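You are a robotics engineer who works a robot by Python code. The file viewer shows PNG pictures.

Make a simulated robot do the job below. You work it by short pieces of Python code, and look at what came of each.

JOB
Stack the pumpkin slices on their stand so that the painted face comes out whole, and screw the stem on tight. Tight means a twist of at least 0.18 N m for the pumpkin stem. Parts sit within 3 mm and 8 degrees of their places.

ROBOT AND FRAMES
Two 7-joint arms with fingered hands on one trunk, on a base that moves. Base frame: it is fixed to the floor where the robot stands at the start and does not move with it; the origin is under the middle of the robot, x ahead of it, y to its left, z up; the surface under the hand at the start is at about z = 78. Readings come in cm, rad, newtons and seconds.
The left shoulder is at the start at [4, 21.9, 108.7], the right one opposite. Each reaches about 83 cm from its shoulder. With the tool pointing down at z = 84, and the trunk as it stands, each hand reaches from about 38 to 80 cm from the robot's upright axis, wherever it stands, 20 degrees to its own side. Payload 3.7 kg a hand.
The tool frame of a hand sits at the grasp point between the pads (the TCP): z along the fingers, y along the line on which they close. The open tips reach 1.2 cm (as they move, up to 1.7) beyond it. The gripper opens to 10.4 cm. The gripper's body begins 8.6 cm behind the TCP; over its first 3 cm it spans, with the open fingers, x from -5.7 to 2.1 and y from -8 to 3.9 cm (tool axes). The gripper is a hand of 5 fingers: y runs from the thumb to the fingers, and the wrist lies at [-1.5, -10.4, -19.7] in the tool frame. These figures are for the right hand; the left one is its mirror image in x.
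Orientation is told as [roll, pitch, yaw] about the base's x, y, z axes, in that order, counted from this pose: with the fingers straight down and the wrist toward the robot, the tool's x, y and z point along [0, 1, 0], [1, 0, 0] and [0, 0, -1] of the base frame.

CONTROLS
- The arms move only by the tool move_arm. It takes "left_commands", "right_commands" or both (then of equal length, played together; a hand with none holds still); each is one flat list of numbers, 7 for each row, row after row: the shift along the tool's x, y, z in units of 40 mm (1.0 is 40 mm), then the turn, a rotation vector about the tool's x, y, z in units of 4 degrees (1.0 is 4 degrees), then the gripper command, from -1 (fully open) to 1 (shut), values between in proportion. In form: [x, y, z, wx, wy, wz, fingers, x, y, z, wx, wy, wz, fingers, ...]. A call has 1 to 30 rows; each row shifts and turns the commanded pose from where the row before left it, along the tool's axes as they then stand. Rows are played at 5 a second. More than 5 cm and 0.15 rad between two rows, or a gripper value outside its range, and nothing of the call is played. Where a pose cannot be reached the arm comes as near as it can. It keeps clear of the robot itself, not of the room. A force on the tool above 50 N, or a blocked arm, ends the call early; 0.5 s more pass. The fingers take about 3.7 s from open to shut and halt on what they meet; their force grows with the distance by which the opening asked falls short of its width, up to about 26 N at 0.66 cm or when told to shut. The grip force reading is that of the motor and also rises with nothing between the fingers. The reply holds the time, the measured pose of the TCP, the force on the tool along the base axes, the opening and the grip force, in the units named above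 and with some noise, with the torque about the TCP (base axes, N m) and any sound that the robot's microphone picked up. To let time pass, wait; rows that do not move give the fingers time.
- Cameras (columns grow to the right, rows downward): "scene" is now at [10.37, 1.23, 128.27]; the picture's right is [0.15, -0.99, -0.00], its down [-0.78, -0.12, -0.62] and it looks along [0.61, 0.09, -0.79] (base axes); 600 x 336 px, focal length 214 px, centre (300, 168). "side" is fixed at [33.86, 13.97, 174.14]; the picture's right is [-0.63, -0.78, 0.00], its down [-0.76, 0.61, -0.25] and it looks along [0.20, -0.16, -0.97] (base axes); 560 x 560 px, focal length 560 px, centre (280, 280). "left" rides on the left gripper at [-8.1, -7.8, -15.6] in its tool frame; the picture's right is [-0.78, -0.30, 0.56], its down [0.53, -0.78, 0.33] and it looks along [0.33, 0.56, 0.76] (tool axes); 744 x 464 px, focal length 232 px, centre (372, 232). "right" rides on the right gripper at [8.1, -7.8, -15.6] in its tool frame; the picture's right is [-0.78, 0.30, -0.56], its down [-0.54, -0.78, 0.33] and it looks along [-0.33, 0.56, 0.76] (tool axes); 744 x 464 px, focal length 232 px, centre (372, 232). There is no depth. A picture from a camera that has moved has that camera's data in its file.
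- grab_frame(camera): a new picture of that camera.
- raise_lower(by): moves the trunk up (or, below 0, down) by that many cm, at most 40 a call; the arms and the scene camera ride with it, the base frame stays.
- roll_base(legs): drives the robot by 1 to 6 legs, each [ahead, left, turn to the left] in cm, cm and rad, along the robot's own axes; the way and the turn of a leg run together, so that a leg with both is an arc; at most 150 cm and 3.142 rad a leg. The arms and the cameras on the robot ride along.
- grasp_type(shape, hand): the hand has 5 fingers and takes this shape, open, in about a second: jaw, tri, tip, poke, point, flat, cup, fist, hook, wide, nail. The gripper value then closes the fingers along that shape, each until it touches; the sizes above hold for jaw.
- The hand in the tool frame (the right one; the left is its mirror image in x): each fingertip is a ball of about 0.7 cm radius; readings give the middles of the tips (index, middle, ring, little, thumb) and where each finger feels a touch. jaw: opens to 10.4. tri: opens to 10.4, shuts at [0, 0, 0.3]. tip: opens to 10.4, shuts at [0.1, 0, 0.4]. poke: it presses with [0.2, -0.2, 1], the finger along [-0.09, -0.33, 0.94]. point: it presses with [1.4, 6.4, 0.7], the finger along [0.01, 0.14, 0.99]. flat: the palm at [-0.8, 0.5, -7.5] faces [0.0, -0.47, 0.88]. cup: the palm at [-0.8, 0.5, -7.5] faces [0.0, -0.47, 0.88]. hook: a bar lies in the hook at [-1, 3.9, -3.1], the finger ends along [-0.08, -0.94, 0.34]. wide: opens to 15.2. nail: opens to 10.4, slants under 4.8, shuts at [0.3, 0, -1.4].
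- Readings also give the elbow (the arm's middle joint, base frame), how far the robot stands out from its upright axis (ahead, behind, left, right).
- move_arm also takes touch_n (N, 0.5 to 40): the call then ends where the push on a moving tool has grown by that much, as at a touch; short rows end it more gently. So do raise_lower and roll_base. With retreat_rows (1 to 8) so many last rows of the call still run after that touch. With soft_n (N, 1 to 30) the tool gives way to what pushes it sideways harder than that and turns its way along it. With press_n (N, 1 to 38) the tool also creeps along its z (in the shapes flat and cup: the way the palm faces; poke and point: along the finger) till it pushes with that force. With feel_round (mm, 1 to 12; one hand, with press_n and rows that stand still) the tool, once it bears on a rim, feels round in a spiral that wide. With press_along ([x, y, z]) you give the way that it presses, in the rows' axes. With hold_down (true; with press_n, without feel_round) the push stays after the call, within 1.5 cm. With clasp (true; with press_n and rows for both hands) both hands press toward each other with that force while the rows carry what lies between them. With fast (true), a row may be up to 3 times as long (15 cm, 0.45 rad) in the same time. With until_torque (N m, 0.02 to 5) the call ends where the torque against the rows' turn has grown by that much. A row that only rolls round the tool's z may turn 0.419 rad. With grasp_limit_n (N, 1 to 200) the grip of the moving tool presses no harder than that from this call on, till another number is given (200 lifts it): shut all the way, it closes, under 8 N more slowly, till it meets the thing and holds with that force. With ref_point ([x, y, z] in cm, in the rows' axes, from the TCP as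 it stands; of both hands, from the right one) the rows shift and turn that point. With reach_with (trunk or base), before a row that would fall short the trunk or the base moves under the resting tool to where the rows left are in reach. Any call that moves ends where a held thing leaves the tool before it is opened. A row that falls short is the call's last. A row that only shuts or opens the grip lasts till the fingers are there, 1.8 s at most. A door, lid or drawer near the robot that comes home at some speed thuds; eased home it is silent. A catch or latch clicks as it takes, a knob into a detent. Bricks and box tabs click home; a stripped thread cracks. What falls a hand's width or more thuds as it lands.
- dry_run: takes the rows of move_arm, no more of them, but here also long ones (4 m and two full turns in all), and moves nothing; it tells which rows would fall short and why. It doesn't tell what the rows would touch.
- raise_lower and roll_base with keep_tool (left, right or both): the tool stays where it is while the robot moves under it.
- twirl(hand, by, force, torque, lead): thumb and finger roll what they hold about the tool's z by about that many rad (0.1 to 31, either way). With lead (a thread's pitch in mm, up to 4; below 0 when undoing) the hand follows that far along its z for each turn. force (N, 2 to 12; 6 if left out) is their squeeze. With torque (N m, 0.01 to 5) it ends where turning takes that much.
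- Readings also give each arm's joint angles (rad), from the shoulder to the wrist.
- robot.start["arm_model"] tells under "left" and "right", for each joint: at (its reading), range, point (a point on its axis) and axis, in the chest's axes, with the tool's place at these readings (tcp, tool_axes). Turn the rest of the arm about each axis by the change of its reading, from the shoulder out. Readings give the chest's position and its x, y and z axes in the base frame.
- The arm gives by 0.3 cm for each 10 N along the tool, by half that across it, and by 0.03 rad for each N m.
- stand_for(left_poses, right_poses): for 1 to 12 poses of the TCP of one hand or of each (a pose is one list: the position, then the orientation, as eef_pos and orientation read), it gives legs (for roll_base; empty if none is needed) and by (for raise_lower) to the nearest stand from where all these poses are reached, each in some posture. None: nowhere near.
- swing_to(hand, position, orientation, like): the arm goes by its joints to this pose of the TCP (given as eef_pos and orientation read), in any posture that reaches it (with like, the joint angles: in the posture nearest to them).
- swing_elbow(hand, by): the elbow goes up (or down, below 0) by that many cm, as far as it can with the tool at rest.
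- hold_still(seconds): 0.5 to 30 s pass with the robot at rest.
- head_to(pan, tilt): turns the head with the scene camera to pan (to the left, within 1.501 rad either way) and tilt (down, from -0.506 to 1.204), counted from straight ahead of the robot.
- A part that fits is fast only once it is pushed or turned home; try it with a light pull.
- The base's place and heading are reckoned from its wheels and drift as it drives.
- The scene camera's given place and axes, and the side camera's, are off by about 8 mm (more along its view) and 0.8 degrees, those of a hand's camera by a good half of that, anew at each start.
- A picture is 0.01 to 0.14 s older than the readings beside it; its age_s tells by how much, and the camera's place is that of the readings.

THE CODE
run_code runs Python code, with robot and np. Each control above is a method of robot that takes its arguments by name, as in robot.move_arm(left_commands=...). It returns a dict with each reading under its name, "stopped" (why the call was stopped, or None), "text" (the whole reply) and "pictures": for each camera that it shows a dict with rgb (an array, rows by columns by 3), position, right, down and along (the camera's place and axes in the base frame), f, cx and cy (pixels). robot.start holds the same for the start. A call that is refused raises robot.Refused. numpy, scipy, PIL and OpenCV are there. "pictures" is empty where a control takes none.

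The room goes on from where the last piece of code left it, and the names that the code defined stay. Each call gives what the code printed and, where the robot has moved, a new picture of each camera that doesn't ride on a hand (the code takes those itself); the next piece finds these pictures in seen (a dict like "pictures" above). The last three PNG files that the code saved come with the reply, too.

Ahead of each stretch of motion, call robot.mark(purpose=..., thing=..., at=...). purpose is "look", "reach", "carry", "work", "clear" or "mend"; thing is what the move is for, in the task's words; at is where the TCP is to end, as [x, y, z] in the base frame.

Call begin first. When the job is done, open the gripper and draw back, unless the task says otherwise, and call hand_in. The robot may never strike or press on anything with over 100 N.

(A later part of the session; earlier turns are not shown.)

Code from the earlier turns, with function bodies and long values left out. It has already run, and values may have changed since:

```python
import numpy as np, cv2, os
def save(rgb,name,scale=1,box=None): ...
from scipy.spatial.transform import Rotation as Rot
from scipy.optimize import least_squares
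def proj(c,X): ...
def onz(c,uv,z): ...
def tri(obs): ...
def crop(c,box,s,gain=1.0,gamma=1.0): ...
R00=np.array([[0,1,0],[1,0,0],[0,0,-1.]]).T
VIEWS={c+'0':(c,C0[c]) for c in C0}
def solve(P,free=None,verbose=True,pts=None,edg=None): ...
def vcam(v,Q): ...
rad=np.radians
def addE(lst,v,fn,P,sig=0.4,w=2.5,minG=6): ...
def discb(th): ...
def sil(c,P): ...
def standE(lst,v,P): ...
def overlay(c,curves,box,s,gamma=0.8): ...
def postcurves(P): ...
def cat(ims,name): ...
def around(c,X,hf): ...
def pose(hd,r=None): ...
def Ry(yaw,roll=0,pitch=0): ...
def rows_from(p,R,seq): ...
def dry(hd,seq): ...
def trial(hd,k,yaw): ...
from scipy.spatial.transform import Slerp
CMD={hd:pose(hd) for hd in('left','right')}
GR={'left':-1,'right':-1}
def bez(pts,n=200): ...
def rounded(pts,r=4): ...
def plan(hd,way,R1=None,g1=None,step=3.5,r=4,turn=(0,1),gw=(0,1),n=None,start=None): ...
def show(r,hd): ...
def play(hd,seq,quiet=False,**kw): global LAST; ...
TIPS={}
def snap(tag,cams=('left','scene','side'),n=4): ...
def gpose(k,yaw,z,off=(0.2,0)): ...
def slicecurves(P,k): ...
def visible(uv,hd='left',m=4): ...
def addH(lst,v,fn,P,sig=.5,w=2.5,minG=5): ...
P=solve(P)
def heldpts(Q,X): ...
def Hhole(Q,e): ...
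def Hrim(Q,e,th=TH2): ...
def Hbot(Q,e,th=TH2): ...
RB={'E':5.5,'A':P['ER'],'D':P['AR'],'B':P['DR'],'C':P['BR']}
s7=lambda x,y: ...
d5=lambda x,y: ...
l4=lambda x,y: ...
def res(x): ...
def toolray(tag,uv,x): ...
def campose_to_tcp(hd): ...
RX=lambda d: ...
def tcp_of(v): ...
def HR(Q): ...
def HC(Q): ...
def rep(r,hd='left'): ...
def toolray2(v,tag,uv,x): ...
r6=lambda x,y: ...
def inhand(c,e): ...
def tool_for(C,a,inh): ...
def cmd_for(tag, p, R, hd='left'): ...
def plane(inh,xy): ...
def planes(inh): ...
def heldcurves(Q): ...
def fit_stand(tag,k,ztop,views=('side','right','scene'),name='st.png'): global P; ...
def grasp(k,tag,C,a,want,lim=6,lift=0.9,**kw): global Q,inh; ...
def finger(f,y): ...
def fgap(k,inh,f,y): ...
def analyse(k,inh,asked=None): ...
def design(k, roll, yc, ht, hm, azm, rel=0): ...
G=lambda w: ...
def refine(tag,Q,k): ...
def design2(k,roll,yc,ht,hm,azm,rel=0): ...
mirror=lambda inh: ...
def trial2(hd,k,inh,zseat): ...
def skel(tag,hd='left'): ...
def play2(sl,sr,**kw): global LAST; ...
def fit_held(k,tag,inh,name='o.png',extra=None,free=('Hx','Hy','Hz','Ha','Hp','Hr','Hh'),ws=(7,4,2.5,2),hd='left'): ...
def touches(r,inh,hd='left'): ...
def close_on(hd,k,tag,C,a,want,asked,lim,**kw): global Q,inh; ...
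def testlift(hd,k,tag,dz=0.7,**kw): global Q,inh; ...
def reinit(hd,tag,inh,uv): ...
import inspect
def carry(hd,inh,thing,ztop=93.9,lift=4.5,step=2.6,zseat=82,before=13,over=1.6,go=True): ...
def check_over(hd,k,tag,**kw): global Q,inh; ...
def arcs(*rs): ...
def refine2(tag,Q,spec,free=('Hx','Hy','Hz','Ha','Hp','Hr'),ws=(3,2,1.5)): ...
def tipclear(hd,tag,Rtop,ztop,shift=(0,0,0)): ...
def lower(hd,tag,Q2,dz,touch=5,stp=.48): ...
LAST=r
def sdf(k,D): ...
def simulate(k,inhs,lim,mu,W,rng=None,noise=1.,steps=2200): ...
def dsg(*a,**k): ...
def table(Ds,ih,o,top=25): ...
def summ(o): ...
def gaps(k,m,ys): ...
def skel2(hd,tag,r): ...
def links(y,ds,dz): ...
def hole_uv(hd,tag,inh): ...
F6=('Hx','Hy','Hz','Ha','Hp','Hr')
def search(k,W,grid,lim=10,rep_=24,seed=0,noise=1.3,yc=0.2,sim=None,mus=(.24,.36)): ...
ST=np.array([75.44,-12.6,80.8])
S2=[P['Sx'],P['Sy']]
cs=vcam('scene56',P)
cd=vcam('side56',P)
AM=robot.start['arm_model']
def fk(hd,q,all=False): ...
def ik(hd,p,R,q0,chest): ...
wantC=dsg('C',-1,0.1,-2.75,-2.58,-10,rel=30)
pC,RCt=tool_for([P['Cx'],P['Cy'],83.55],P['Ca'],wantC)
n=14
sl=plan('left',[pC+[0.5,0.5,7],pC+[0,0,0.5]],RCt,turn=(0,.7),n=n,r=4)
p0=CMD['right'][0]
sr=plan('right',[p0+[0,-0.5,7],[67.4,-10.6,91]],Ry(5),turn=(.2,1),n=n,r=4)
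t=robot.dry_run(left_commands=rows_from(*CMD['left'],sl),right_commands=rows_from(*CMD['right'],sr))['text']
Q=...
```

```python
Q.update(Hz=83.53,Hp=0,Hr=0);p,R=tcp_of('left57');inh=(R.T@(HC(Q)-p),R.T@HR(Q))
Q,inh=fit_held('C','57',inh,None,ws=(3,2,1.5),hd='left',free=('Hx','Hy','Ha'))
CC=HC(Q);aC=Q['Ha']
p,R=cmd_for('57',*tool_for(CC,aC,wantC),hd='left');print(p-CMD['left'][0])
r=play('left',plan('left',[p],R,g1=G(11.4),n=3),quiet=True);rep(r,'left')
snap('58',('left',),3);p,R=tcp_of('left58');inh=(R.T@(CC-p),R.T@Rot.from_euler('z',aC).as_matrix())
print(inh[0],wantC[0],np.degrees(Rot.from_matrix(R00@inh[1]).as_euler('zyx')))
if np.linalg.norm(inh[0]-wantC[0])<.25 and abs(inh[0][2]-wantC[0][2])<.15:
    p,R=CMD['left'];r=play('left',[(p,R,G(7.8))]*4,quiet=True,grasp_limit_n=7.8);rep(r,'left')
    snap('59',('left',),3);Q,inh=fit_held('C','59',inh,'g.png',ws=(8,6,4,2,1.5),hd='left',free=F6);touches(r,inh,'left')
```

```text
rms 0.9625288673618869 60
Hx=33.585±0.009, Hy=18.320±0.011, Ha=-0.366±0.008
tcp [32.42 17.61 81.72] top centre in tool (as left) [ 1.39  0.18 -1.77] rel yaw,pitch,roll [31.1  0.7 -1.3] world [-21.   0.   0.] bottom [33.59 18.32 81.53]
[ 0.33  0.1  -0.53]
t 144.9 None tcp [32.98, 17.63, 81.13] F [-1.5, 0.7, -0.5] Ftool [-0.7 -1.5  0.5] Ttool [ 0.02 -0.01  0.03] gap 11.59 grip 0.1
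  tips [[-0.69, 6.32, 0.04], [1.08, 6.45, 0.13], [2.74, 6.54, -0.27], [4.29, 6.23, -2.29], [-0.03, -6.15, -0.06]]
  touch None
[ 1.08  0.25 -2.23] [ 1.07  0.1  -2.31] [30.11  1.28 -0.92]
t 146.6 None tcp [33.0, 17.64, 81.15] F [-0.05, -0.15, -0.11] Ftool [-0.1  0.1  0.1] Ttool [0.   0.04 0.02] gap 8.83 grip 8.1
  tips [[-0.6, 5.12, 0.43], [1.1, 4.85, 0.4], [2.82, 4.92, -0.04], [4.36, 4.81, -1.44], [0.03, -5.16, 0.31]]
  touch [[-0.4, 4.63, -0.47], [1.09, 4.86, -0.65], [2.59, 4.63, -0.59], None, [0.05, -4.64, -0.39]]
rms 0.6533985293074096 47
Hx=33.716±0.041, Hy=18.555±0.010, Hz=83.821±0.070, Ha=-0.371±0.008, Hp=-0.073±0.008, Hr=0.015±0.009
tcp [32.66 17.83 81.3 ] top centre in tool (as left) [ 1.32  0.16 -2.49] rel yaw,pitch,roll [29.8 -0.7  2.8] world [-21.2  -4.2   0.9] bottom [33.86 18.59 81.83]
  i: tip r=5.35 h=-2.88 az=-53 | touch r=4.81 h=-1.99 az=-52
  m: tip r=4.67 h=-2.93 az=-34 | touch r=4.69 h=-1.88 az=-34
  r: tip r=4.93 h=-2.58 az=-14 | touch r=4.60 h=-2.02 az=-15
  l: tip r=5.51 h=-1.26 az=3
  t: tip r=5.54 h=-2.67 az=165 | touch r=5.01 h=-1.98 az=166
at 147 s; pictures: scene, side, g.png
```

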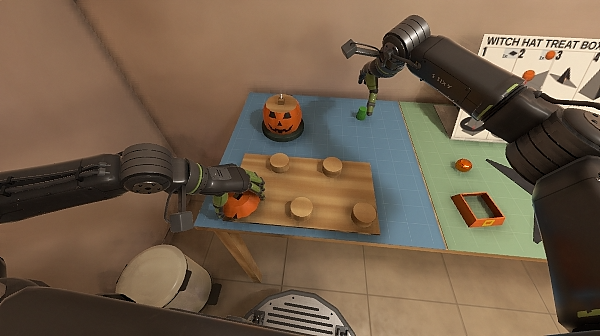

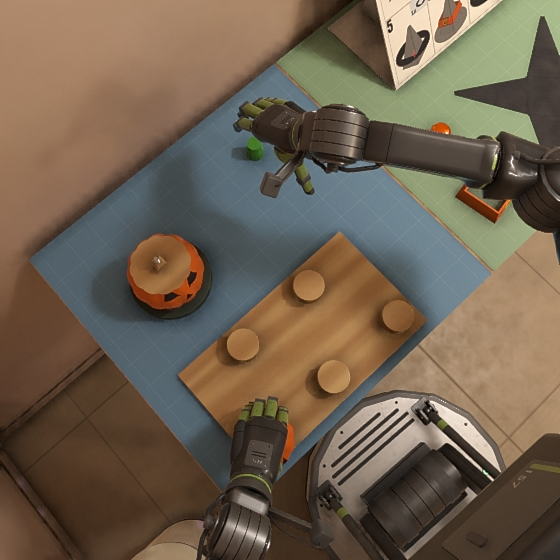

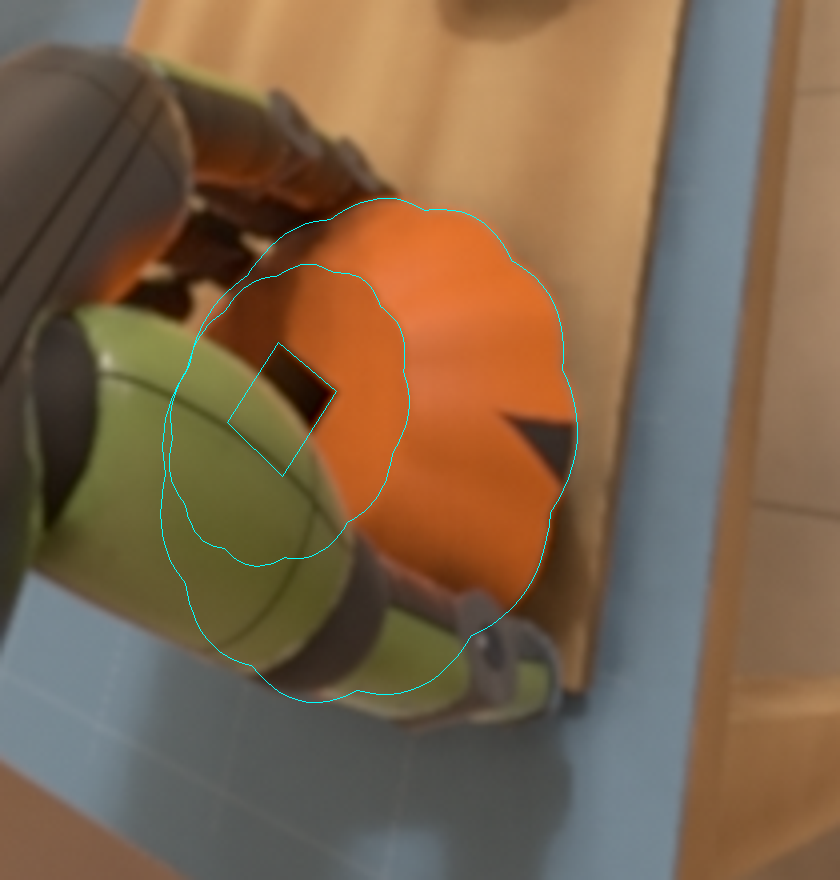

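```python
robot.mark(purpose='carry',thing='top pumpkin slice',at=[P['Sx'],P['Sy'],89.0])
i0=inh
testlift('left','C','60',0.8,free=F6)
dp=np.linalg.norm(inh[0]-i0[0]);da=np.degrees(np.linalg.norm(Rot.from_matrix(i0[1].T@inh[1]).as_rotvec()));print('creep',dp,da)
tc=LAST['left_touch']
if dp<0.25 and da<3.5 and tc and all(tc[i] for i in(0,1,2,4)):
    r=carry('left',inh,'top pumpkin slice',ztop=94.2,lift=6,zseat=91,step=2.6,before=13,over=1.2)
    if r and not r['stopped']: check_over('left','C','61',free=F6)
```

```text
t 147.9 None tcp [32.9, 17.6, 81.85] F [0.22, 0.15, -0.82] Ftool [0.3 0.  0.8] Ttool [ 0.02  0.03 -0.03] gap 8.8 grip 7.8
  tips [[-0.6, 5.12, 0.43], [1.1, 4.85, 0.4], [2.82, 4.92, -0.04], [4.36, 4.81, -1.44], [0.03, -5.16, 0.31]]
  touch [[-0.44, 4.57, -0.54], [1.09, 4.86, -0.64], [2.53, 4.73, -0.7], None, [0.05, -4.57, -0.39]]
rms 0.6395042151524665 49
Hx=33.781±0.041, Hy=18.299±0.010, Hz=84.523±0.072, Ha=-0.368±0.008, Hp=-0.092±0.008, Hr=0.027±0.009
tcp [32.72 17.6  82.02] top centre in tool (as left) [ 1.3   0.17 -2.48] rel yaw,pitch,roll [30.  -0.9  4.2] world [-21.1  -5.3   1.6] bottom [33.96 18.35 82.53]
  i: tip r=5.34 h=-2.84 az=-53 | touch r=4.76 h=-1.87 az=-53
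  m: tip r=4.65 h=-2.93 az=-35 | touch r=4.67 h=-1.89 az=-34
  r: tip r=4.89 h=-2.62 az=-14 | touch r=4.66 h=-1.94 az=-16
  l: tip r=5.49 h=-1.34 az=3
  t: tip r=5.57 h=-2.61 az=165 | touch r=4.97 h=-1.92 az=166
creep 0.028705633206174985 1.4226426746981486
[64.74 12.87 91.83] 20 every row is in reach
left fingertips at the last pose, as now bent (base frame): [[69.0, 9.9, 88.2], [69.5, 11.6, 88.1], [70.3, 13.1, 88.3], [70.9, 14.6, 89.7], [60.1, 14.9, 88.4]]
nearest other tip to slice centre 25.2
t 153.0 None tcp [64.61, 12.79, 91.84] F [-0.6, -0.1, -0.1] Ftool [-0.3 -0.5  0.1] Ttool [-0.03 -0.02 -0.01] gap 8.27 grip 8.3
  tips [[-0.62, 4.75, 0.5], [1.18, 4.64, 0.44], [2.74, 4.61, 0.1], [4.23, 4.75, -1.3], [-0.09, -4.88, 0.35]]
  touch [[-0.39, 4.45, -0.61], [0.93, 4.86, -0.93], [2.59, 4.74, -1.38], [4.02, 4.12, -1.76], [0.16, -4.44, -0.22]]
rms 0.7890838971401877 49
Hx=65.632±0.044, Hy=14.006±0.025, Hz=93.978±0.115, Ha=0.054±0.009, Hp=-0.043±0.011, Hr=0.083±0.012
tcp [64.62 12.69 91.87] top centre in tool (as left) [ 1.5   0.29 -2.22] rel yaw,pitch,roll [28.9 -1.5  8.9] world [ 3.1 -2.5  4.8] bottom [65.72 14.17 91.99]
  i: tip r=5.06 h=-2.47 az=-59 | touch r=4.63 h=-1.40 az=-56
  m: tip r=4.34 h=-2.69 az=-39 | touch r=4.60 h=-1.30 az=-38
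  r: tip r=4.34 h=-2.59 az=-17 | touch r=4.52 h=-1.11 az=-17
  l: tip r=5.11 h=-1.44 az=1 | touch r=4.51 h=-0.94 az=4
  t: tip r=5.58 h=-2.16 az=172 | touch r=5.04 h=-1.64 az=170
post 65.47 14.12 4.4
at 153 s; pictures: scene, side, o.png, r.png, s.png
```

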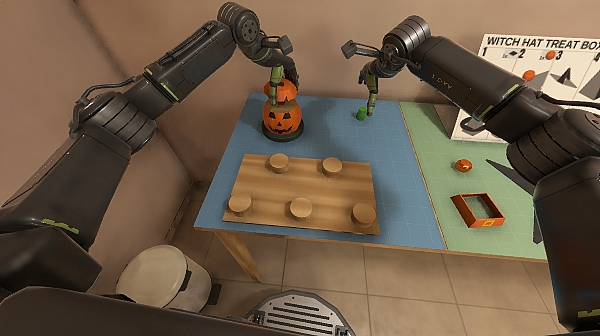

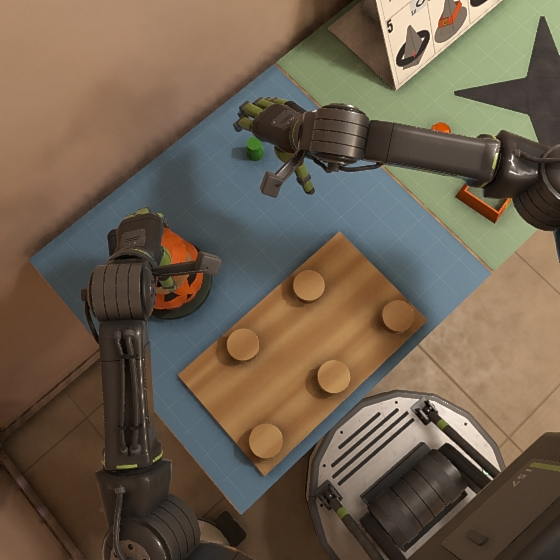

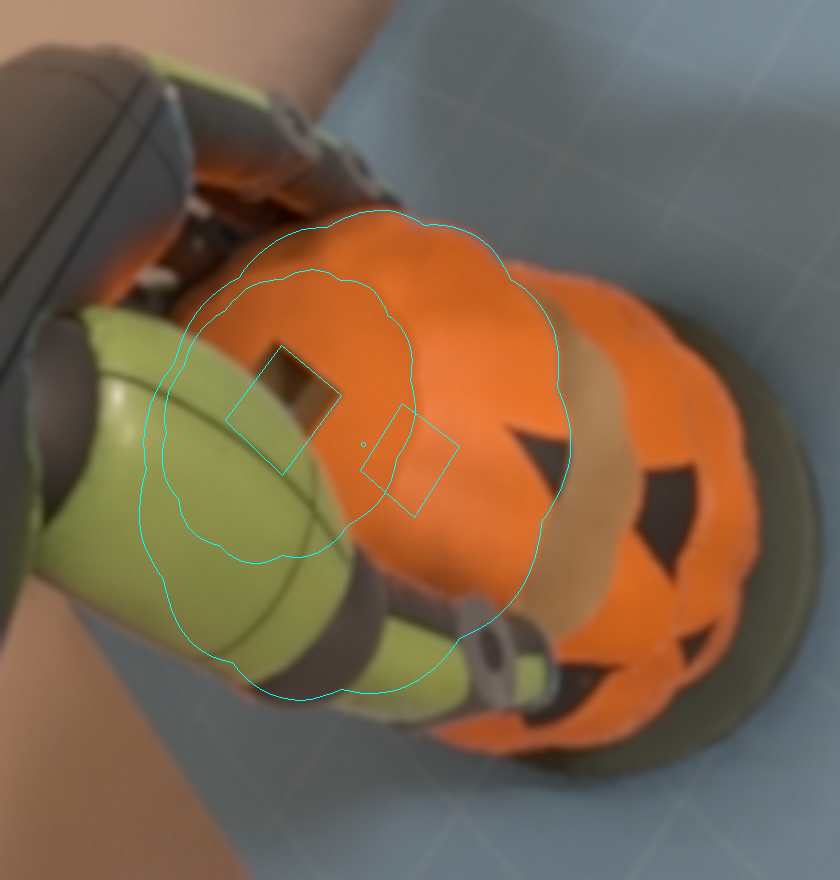

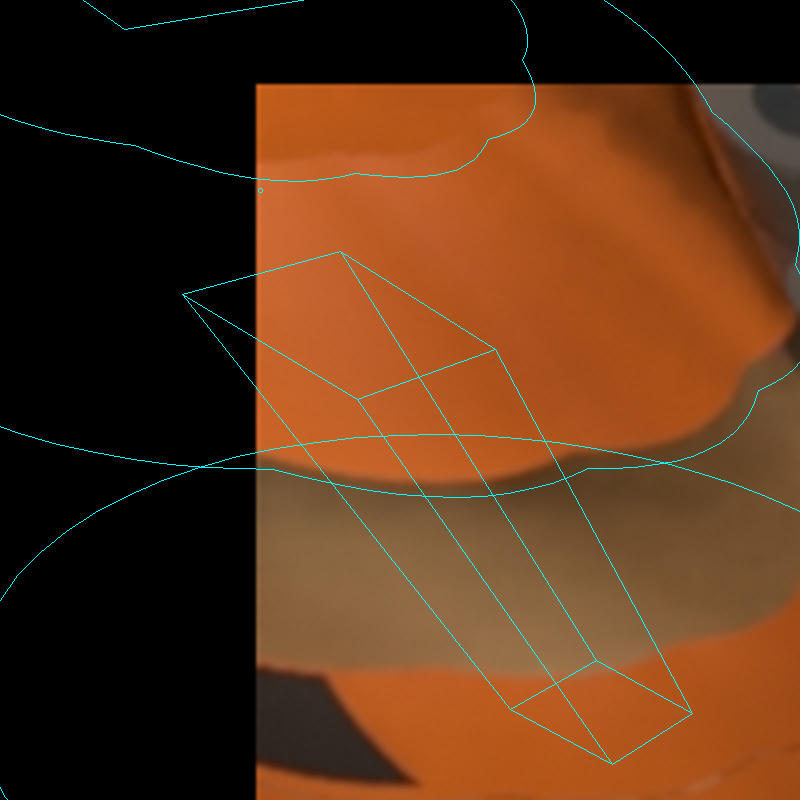

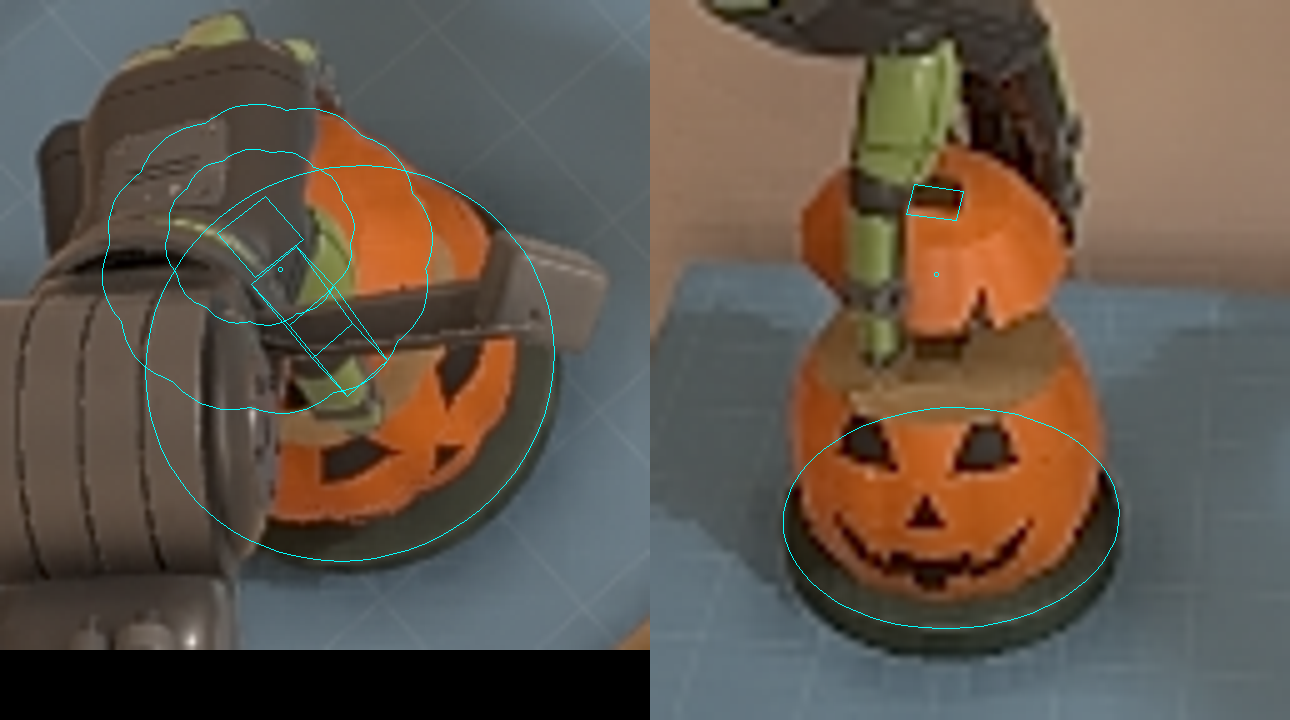

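```python
def fit_touch(hd,tag,Q,R_=4.72,h_=-1.95):
    p,R=tcp_of(hd+tag);T=p+np.array([t for t in TIPS[tag]['r'][hd+'_touch'] if t])@R.T;ks=['Hx','Hy','Hz','Hp','Hr']
    def f(x):
        Q2=dict(Q);Q2.update(zip(ks,x));D=(T-HC(Q2))@HR(Q2);return np.r_[np.hypot(D[:,0],D[:,1])-R_,D[:,2]-h_]
    o=least_squares(f,[Q[k] for k in ks]);Q2=dict(Q);Q2.update(zip(ks,o.x));print(o.x[:3],np.degrees(o.x[3:]),o.fun);return Q2
Qt=fit_touch('left','61',Q)
def refC(tag,Q,spec,ws=(5,3,2,1.5),free=F6):
    Q=dict(Q);Q['Hh']=.91
    for w in ws:
        L=[]
        for c,(hole,top,bot,sg) in spec.items():
            ww=w*(2.5 if c=='right' else .6 if c=='scene' else 1);ww=max(ww,1.5)
            if hole: addE(L,c+tag,lambda Q,e,h=hole:Hhole(Q,e)[h],Q,sg,ww)
            if top: addE(L,c+tag,lambda Q,e,th=arcs(*top):Hrim(Q,e,th),Q,sg,ww,1.5)
            if bot: addE(L,c+tag,lambda Q,e,th=arcs(*bot):Hbot(Q,e,th),Q,sg,ww,3)
        Q=solve(Q,list(free),w==ws[-1],[],L)
    print('angles',np.degrees([Q['Ha'],Q['Hp'],Q['Hr']]).round(1),'at -1.5',heldpts(Q,np.array([0,0,-1.5])).round(2));return Q
print(((proj(vcam('left61',P),Hhole(Qt,0))-[270,170])*4).round(0).tolist())
th=np.radians(np.arange(0,360,15.));
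for c,o_,s in(('left',[270,170],4),('right',[0,0],1),('scene',[245,60],8)): print(c,[(int(np.degrees(t)+.5),*u) for t,u in zip(th,((proj(vcam(c+'61',P),Hbot(Qt,0,th))-o_)*s).round(0).astype(int).tolist())])
overlay(vcam('left61',P),heldcurves(Qt),(270,170,480,390),4).save('o.png')
cat([overlay(vcam('right61',P),heldcurves(Qt),(0,0,200,180),4),overlay(vcam('scene61',P),heldcurves(Qt),(245,60,325,150),8)],'s.png')
```

```text
[65.23 13.72 94.53] [-6.62  9.48] [-0.    0.03  0.02  0.06  0.11  0.03 -0.03 -0.01  0.02 -0.  ]
[[233.0, 423.0], [239.0, 429.0], [246.0, 436.0], [253.0, 442.0], [259.0, 448.0], [266.0, 455.0], [273.0, 461.0], [297.0, 458.0], [304.0, 449.0], [311.0, 440.0], [318.0, 432.0], [325.0, 423.0], [332.0, 414.0], [339.0, 406.0], [338.0, 381.0], [331.0, 375.0], [324.0, 369.0], [317.0, 363.0], [310.0, 358.0], [303.0, 352.0], [296.0, 346.0], [274.0, 350.0], [267.0, 358.0], [260.0, 367.0], [254.0, 375.0], [247.0, 383.0], [240.0, 391.0], [234.0, 399.0]]
left [(0, 181, 299), (15, 154, 351), (30, 123, 404), (45, 121, 462), (60, 114, 525), (75, 139, 578), (90, 162, 637), (105, 214, 667), (120, 268, 705), (135, 334, 697), (150, 404, 694), (165, 462, 645), (180, 524, 601), (195, 550, 529), (210, 580, 461), (225, 567, 392), (240, 560, 326), (255, 519, 281), (270, 483, 236), (285, 429, 222), (300, 379, 204), (315, 324, 218), (330, 271, 228), (345, 227, 265)]
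right [(0, 89, -30), (15, 54, -53), (30, 16, -81), (45, -32, -100), (60, -88, -125), (75, -142, -132), (90, -208, -144), (105, -245, -129), (120, -292, -116), (135, -285, -78), (150, -284, -41), (165, -229, 2), (180, -184, 41), (195, -115, 67), (210, -58, 92), (225, -2, 98), (240, 45, 105), (255, 78, 97), (270, 109, 92), (285, 121, 75), (300, 135, 61), (315, 131, 39), (330, 128, 19), (345, 108, -5)]
scene [(0, 307, 154), (15, 273, 153), (30, 239, 151), (45, 211, 162), (60, 182, 172), (75, 167, 192), (90, 150, 212), (105, 153, 237), (120, 154, 262), (135, 176, 284), (150, 196, 307), (165, 230, 320), (180, 263, 335), (195, 299, 335), (210, 336, 336), (225, 364, 323), (240, 393, 311), (255, 406, 289), (270, 420, 269), (285, 414, 244), (300, 411, 220), (315, 389, 200), (330, 369, 179), (345, 338, 167)]
at 153 s; pictures: o.png, s.png
```

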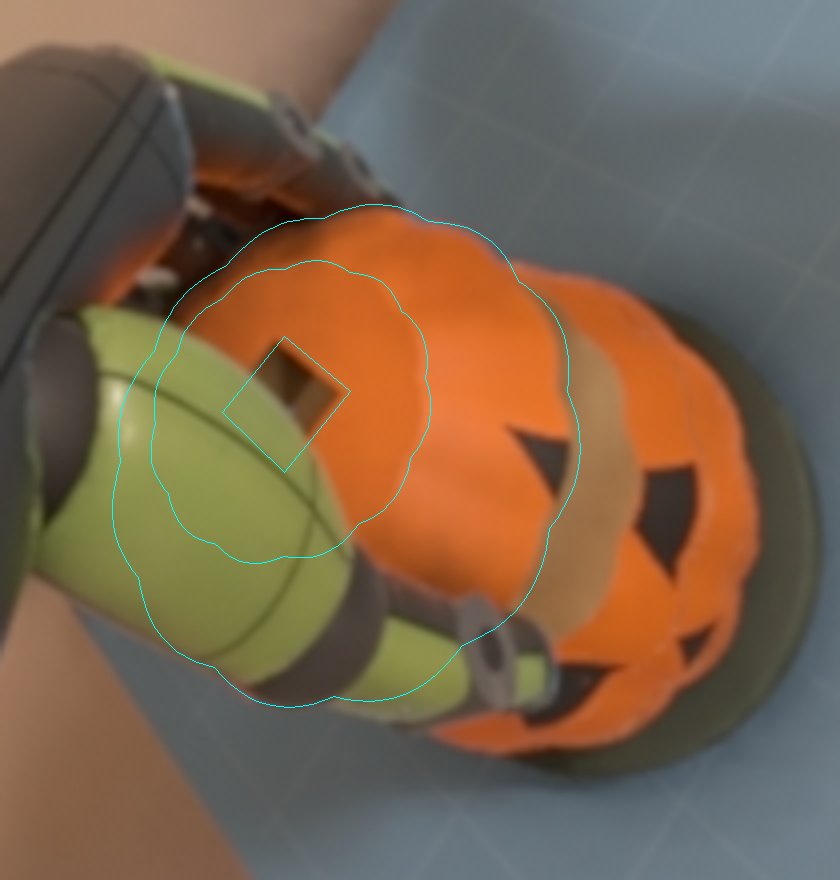

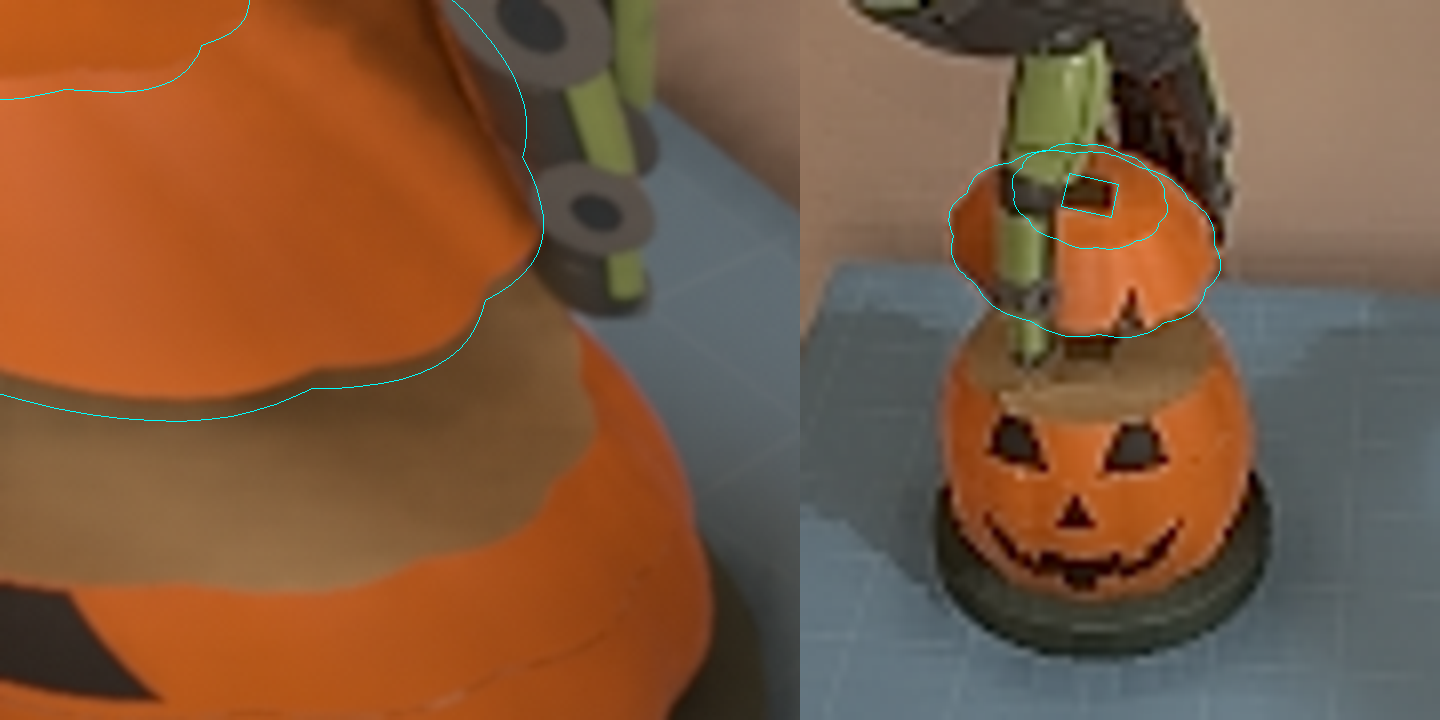

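```python
Qm=dict(Q)
for k_ in F6: Qm[k_]=(Q[k_]+Qt[k_])/2
Qa=refC('61',Qm,{'left':(list(range(12,23)),None,[(180,300)],.4),'scene':(None,None,[(70,130),(185,200),(222,275)],.4),'right':(None,None,[(230,295)],3)})
Qb=dict(Qa);Qb.update(Hp=Qt['Hp'],Hr=Qt['Hr'])
Qb=refC('61',Qb,{'left':(list(range(12,23)),None,[(180,300)],.4),'scene':(None,None,[(70,130),(185,200),(222,275)],.4),'right':(None,None,[(230,295)],3)},free=('Hx','Hy','Hz','Ha'))
QB=dict(P);QB.update(Hx=P['Sx'],Hy=P['Sy'],Hz=87.8,Ha=P['Sa'],Hp=0,Hr=0,HR=P['BR'],Hh=.9,HRb=RB['B'])
QB=refC('61',QB,{'left':(None,[(175,200),(220,265)],None,.4),'scene':(None,[(100,140),(165,195),(220,280)],None,.4),'right':(None,[(225,305)],None,3)},free=('Hx','Hy','Hz','Ha'),ws=(3,2,1.5))
overlay(vcam('left61',P),heldcurves(Qa)+heldcurves(QB)[:1],(270,170,480,390),4).save('o.png')
cat([overlay(vcam('right61',P),heldcurves(Qa)+heldcurves(QB)[:1],(0,0,200,180),4),overlay(vcam('scene61',P),heldcurves(Qa)+heldcurves(QB)[:1],(245,60,325,150),8)],'s.png')
```

```text
rms 0.6063658403333573 116
Hx=65.415±0.022, Hy=13.920±0.014, Hz=94.426±0.036, Ha=0.057±0.006, Hp=-0.093±0.010, Hr=0.130±0.006
angles [ 3.3 -5.3  7.4] at -1.5 [65.55 14.11 92.94]
rms 0.8399162480833954 114
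Hx=65.334±0.018, Hy=13.847±0.007, Hz=94.578±0.030, Ha=0.062±0.006
angles [ 3.6 -6.6  9.5] at -1.5 [65.51 14.09 93.11]
rms 0.7133492092941638 91
Hx=65.511±0.019, Hy=14.217±0.013, Hz=88.006±0.042, Ha=0.069±0.008
angles [3.9 0.  0. ] at -1.5 [65.51 14.22 86.51]
at 153 s; pictures: o.png, s.png
```

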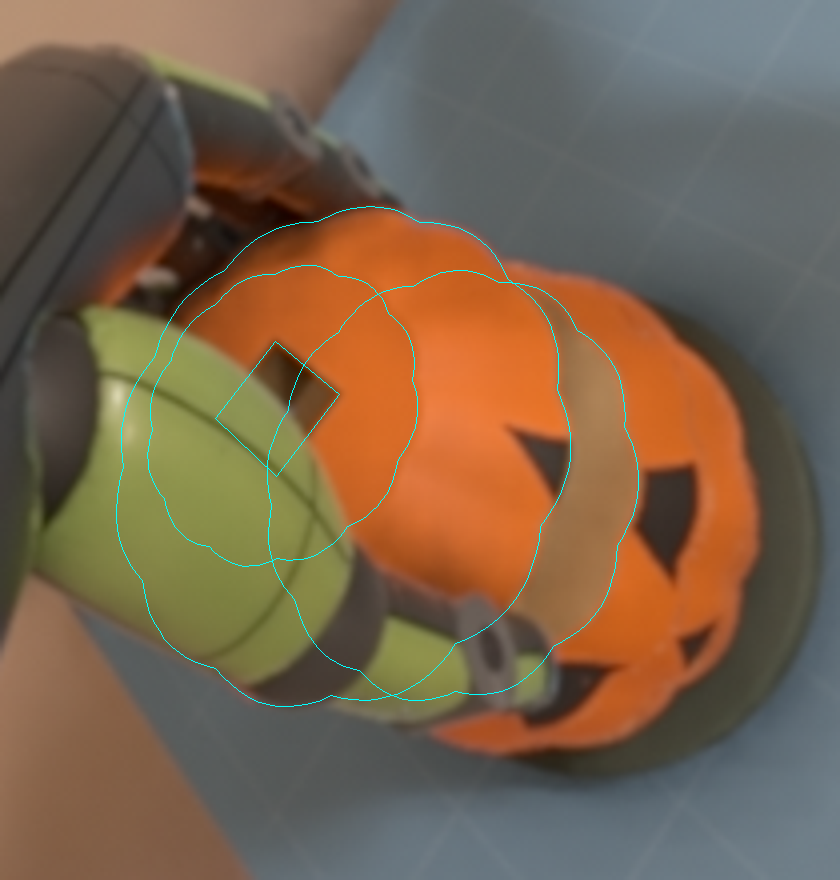

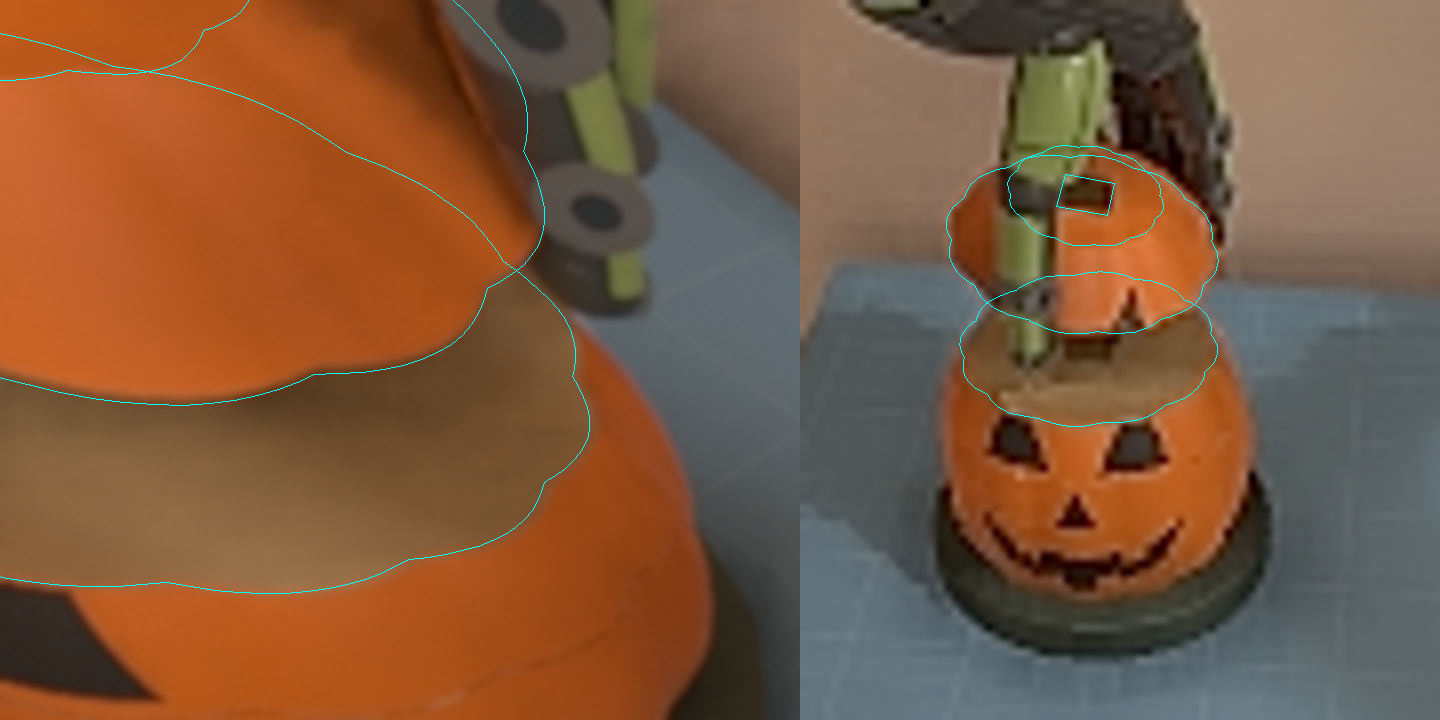

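```python
for k_ in F6: Qa[k_]=.6*Qa[k_]+.4*Qb[k_]
az=rad(-22);Rt=Rot.from_rotvec(rad(5)*np.array([np.sin(az),-np.cos(az),0])).as_matrix()@Rot.from_euler('z',rad(4.2)).as_matrix();print(Rt@[np.cos(az),np.sin(az),0])
b=heldpts(Qa,np.array([0,0,-1.8]));dR=Rt@HR(Qa).T;pm,Rm=tcp_of('left61');d=np.array([65.50-b[0],14.19-b[1],0])
T=b+d+(pm+np.array(LAST['left_fingertips'])@Rm.T-b)@dR.T;fr=[]
for f,t in zip('imrlt',T):
    r_=np.hypot(t[0]-65.5,t[1]-14.19);dr=max(0,r_-4.9);fr.append(t[2]-87.9-np.sqrt(.36-dr**2) if dr<.6 else 99);print(f,round(r_,2),round(t[2],2),round(fr[-1],2))
dz=-(min(fr)+0.1);print('bottom ends at',b[2]-.2+dz)
p,R=CMD['left'];c=p+(b-pm);p1=c+d+dR@(p-c);n=10;sl=Slerp([0,1],Rot.from_matrix([R,dR@R]))
seq=[(p+(p1-p)*min(1,i/5)+[0,0,dz*i/n],sl(min(1,i/5)).as_matrix(),GR['left']) for i in range(1,n+1)];seq+=[seq[-1]]*2
t=robot.dry_run(left_commands=rows_from(*CMD['left'],seq))['text'];print(t)
if t.startswith('every'):
    r=play('left',seq,quiet=True,touch_n=4);rep(r,'left')
    snap('62',('left','right','scene'),3)
    Qt2=dict(Qa);Qt2['Hz']+=dz;Qt2=fit_touch('left','62',Qt2)
    overlay(vcam('left62',P),postcurves(P)[-1:],(270,170,480,390),4).save('o.png')
    cat([crop(vcam('right62',P),(0,0,200,180),4),crop(vcam('scene62',P),(245,60,325,150),8)],'s.png')
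```

```text
[ 0.95 -0.3   0.09]
i 5.25 91.98 3.59
m 4.55 91.62 3.12
r 4.53 91.6 3.1
l 5.23 92.62 4.22
t 5.43 91.67 3.49
bottom ends at 89.31934363916302
every row is in reach
left fingertips at the last pose, as now bent (base frame): [[68.7, 10.0, 88.8], [69.2, 11.6, 88.5], [69.9, 13.0, 88.4], [70.8, 14.8, 89.5], [60.1, 14.5, 88.5]]
t 155.8 stopped in row 12 (left hand): the force on the tool changed by as much as was asked; the commanded pose now lies on the row's line, as far along as the tool got tcp [64.63, 12.86, 89.36] F [-0.04, 0.69, 3.24] Ftool [-0.2 -0.2 -3.3] Ttool [-0.11  0.05 -0.02] gap 8.3 grip 7.5
  tips [[-0.59, 4.65, 0.49], [0.98, 4.6, 0.37], [2.84, 4.63, -0.03], [4.23, 4.75, -1.3], [0.17, -4.91, 0.3]]
  touch [[-0.53, 4.36, -0.54], [1.38, 4.74, 1.02], [2.78, 4.74, -1.37], [3.97, 4.21, -1.71], [0.22, -4.43, -0.38]]
[65.35 13.99 91.67] [-4.2  10.59] [-0.04  0.07  0.03  0.04  0.1   0.92 -1.27  0.31  0.09 -0.05]
at 156 s; pictures: scene, side, o.png, s.png
```

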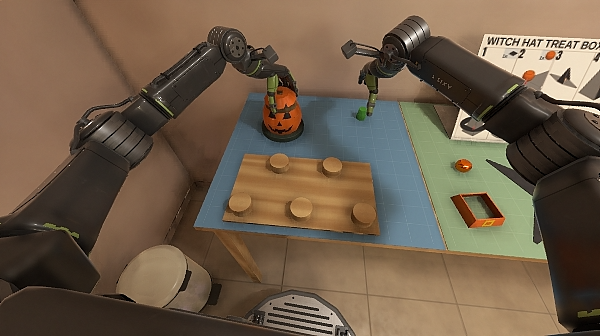

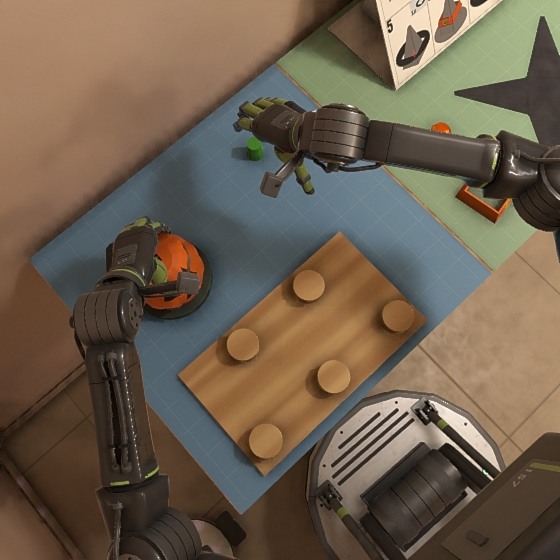

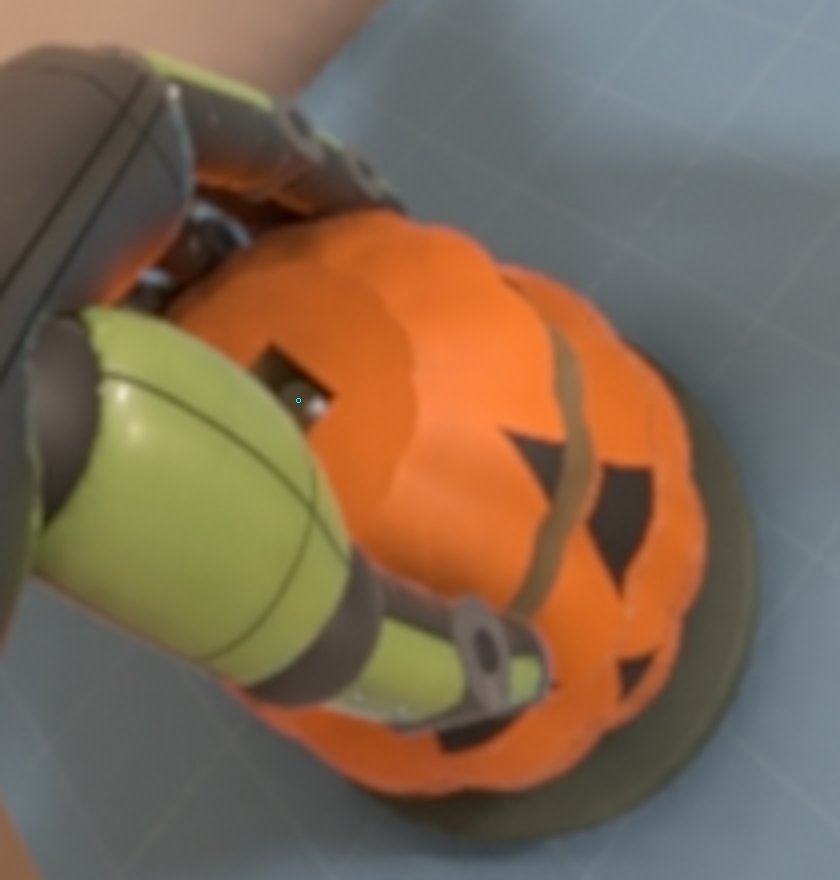

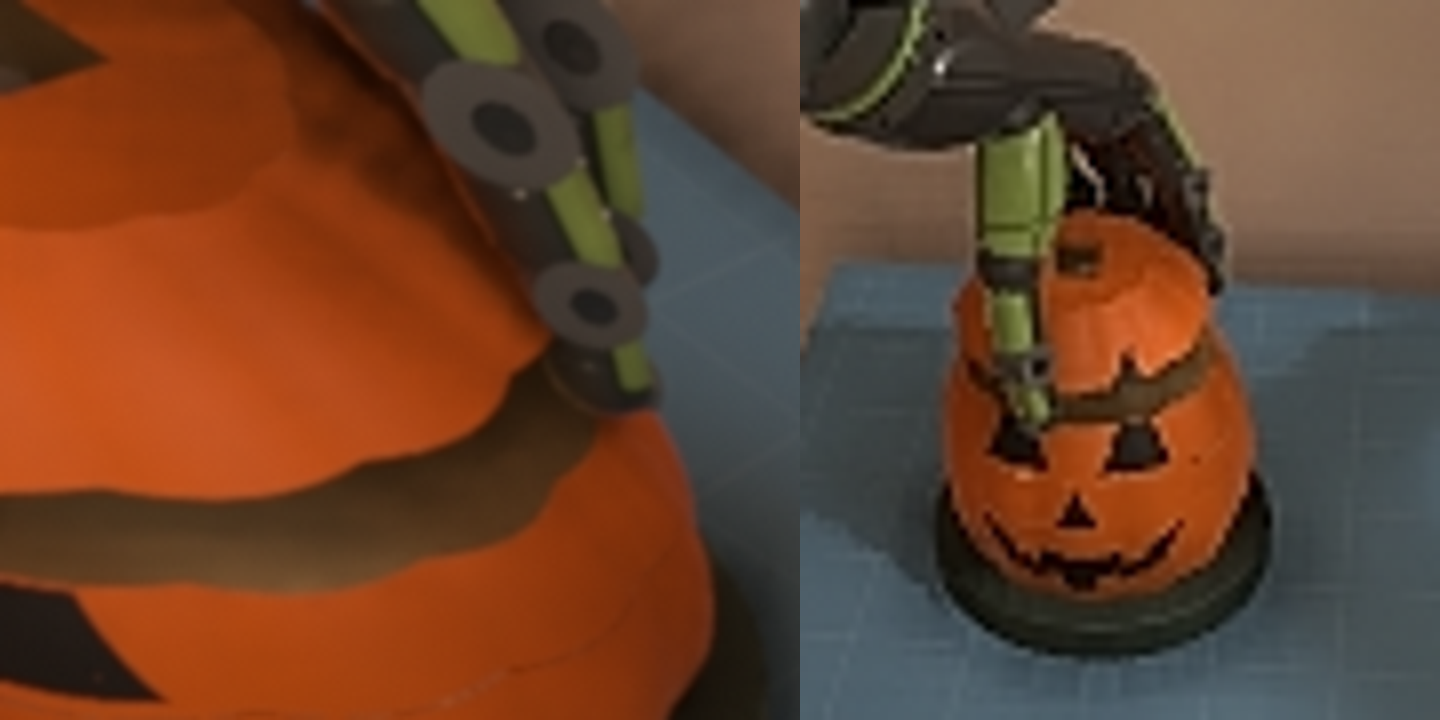

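```python
p,R=CMD['left']
robot.mark(purpose='clear',thing='top pumpkin slice',at=list(map(float,p+[0,0,6])))
r=play('left',[(p,R,G(12))]*3,quiet=True);rep(r,'left')
snap('63',('left','right','scene','side'),3)
Qc=dict(Qa);Qc.update(Hx=65.5,Hy=14.2,Hz=89.95,Ha=rad(4.2),Hp=0,Hr=0)
overlay(vcam('left63',P),postcurves(P)[-1:]+heldcurves(Qc)[::2],(270,170,480,390),4).save('o.png')
cat([crop(vcam('right63',P),(0,0,200,180),4),crop(vcam('scene63',P),(245,60,325,150),8)],'s.png')
```

```text
t 157.4 None tcp [64.71, 12.75, 89.26] F [0.0, 0.28, 0.69] Ftool [ 0.1 -0.1 -0.7] Ttool [ 0.01 -0.   -0.  ] gap 11.95 grip 0.1
  tips [[-0.61, 6.67, -0.22], [1.12, 6.7, -0.14], [2.75, 6.76, -0.47], [4.31, 6.56, -2.47], [0.0, -6.76, -0.3]]
  touch None
at 157 s; pictures: scene, side, o.png, s.png
```

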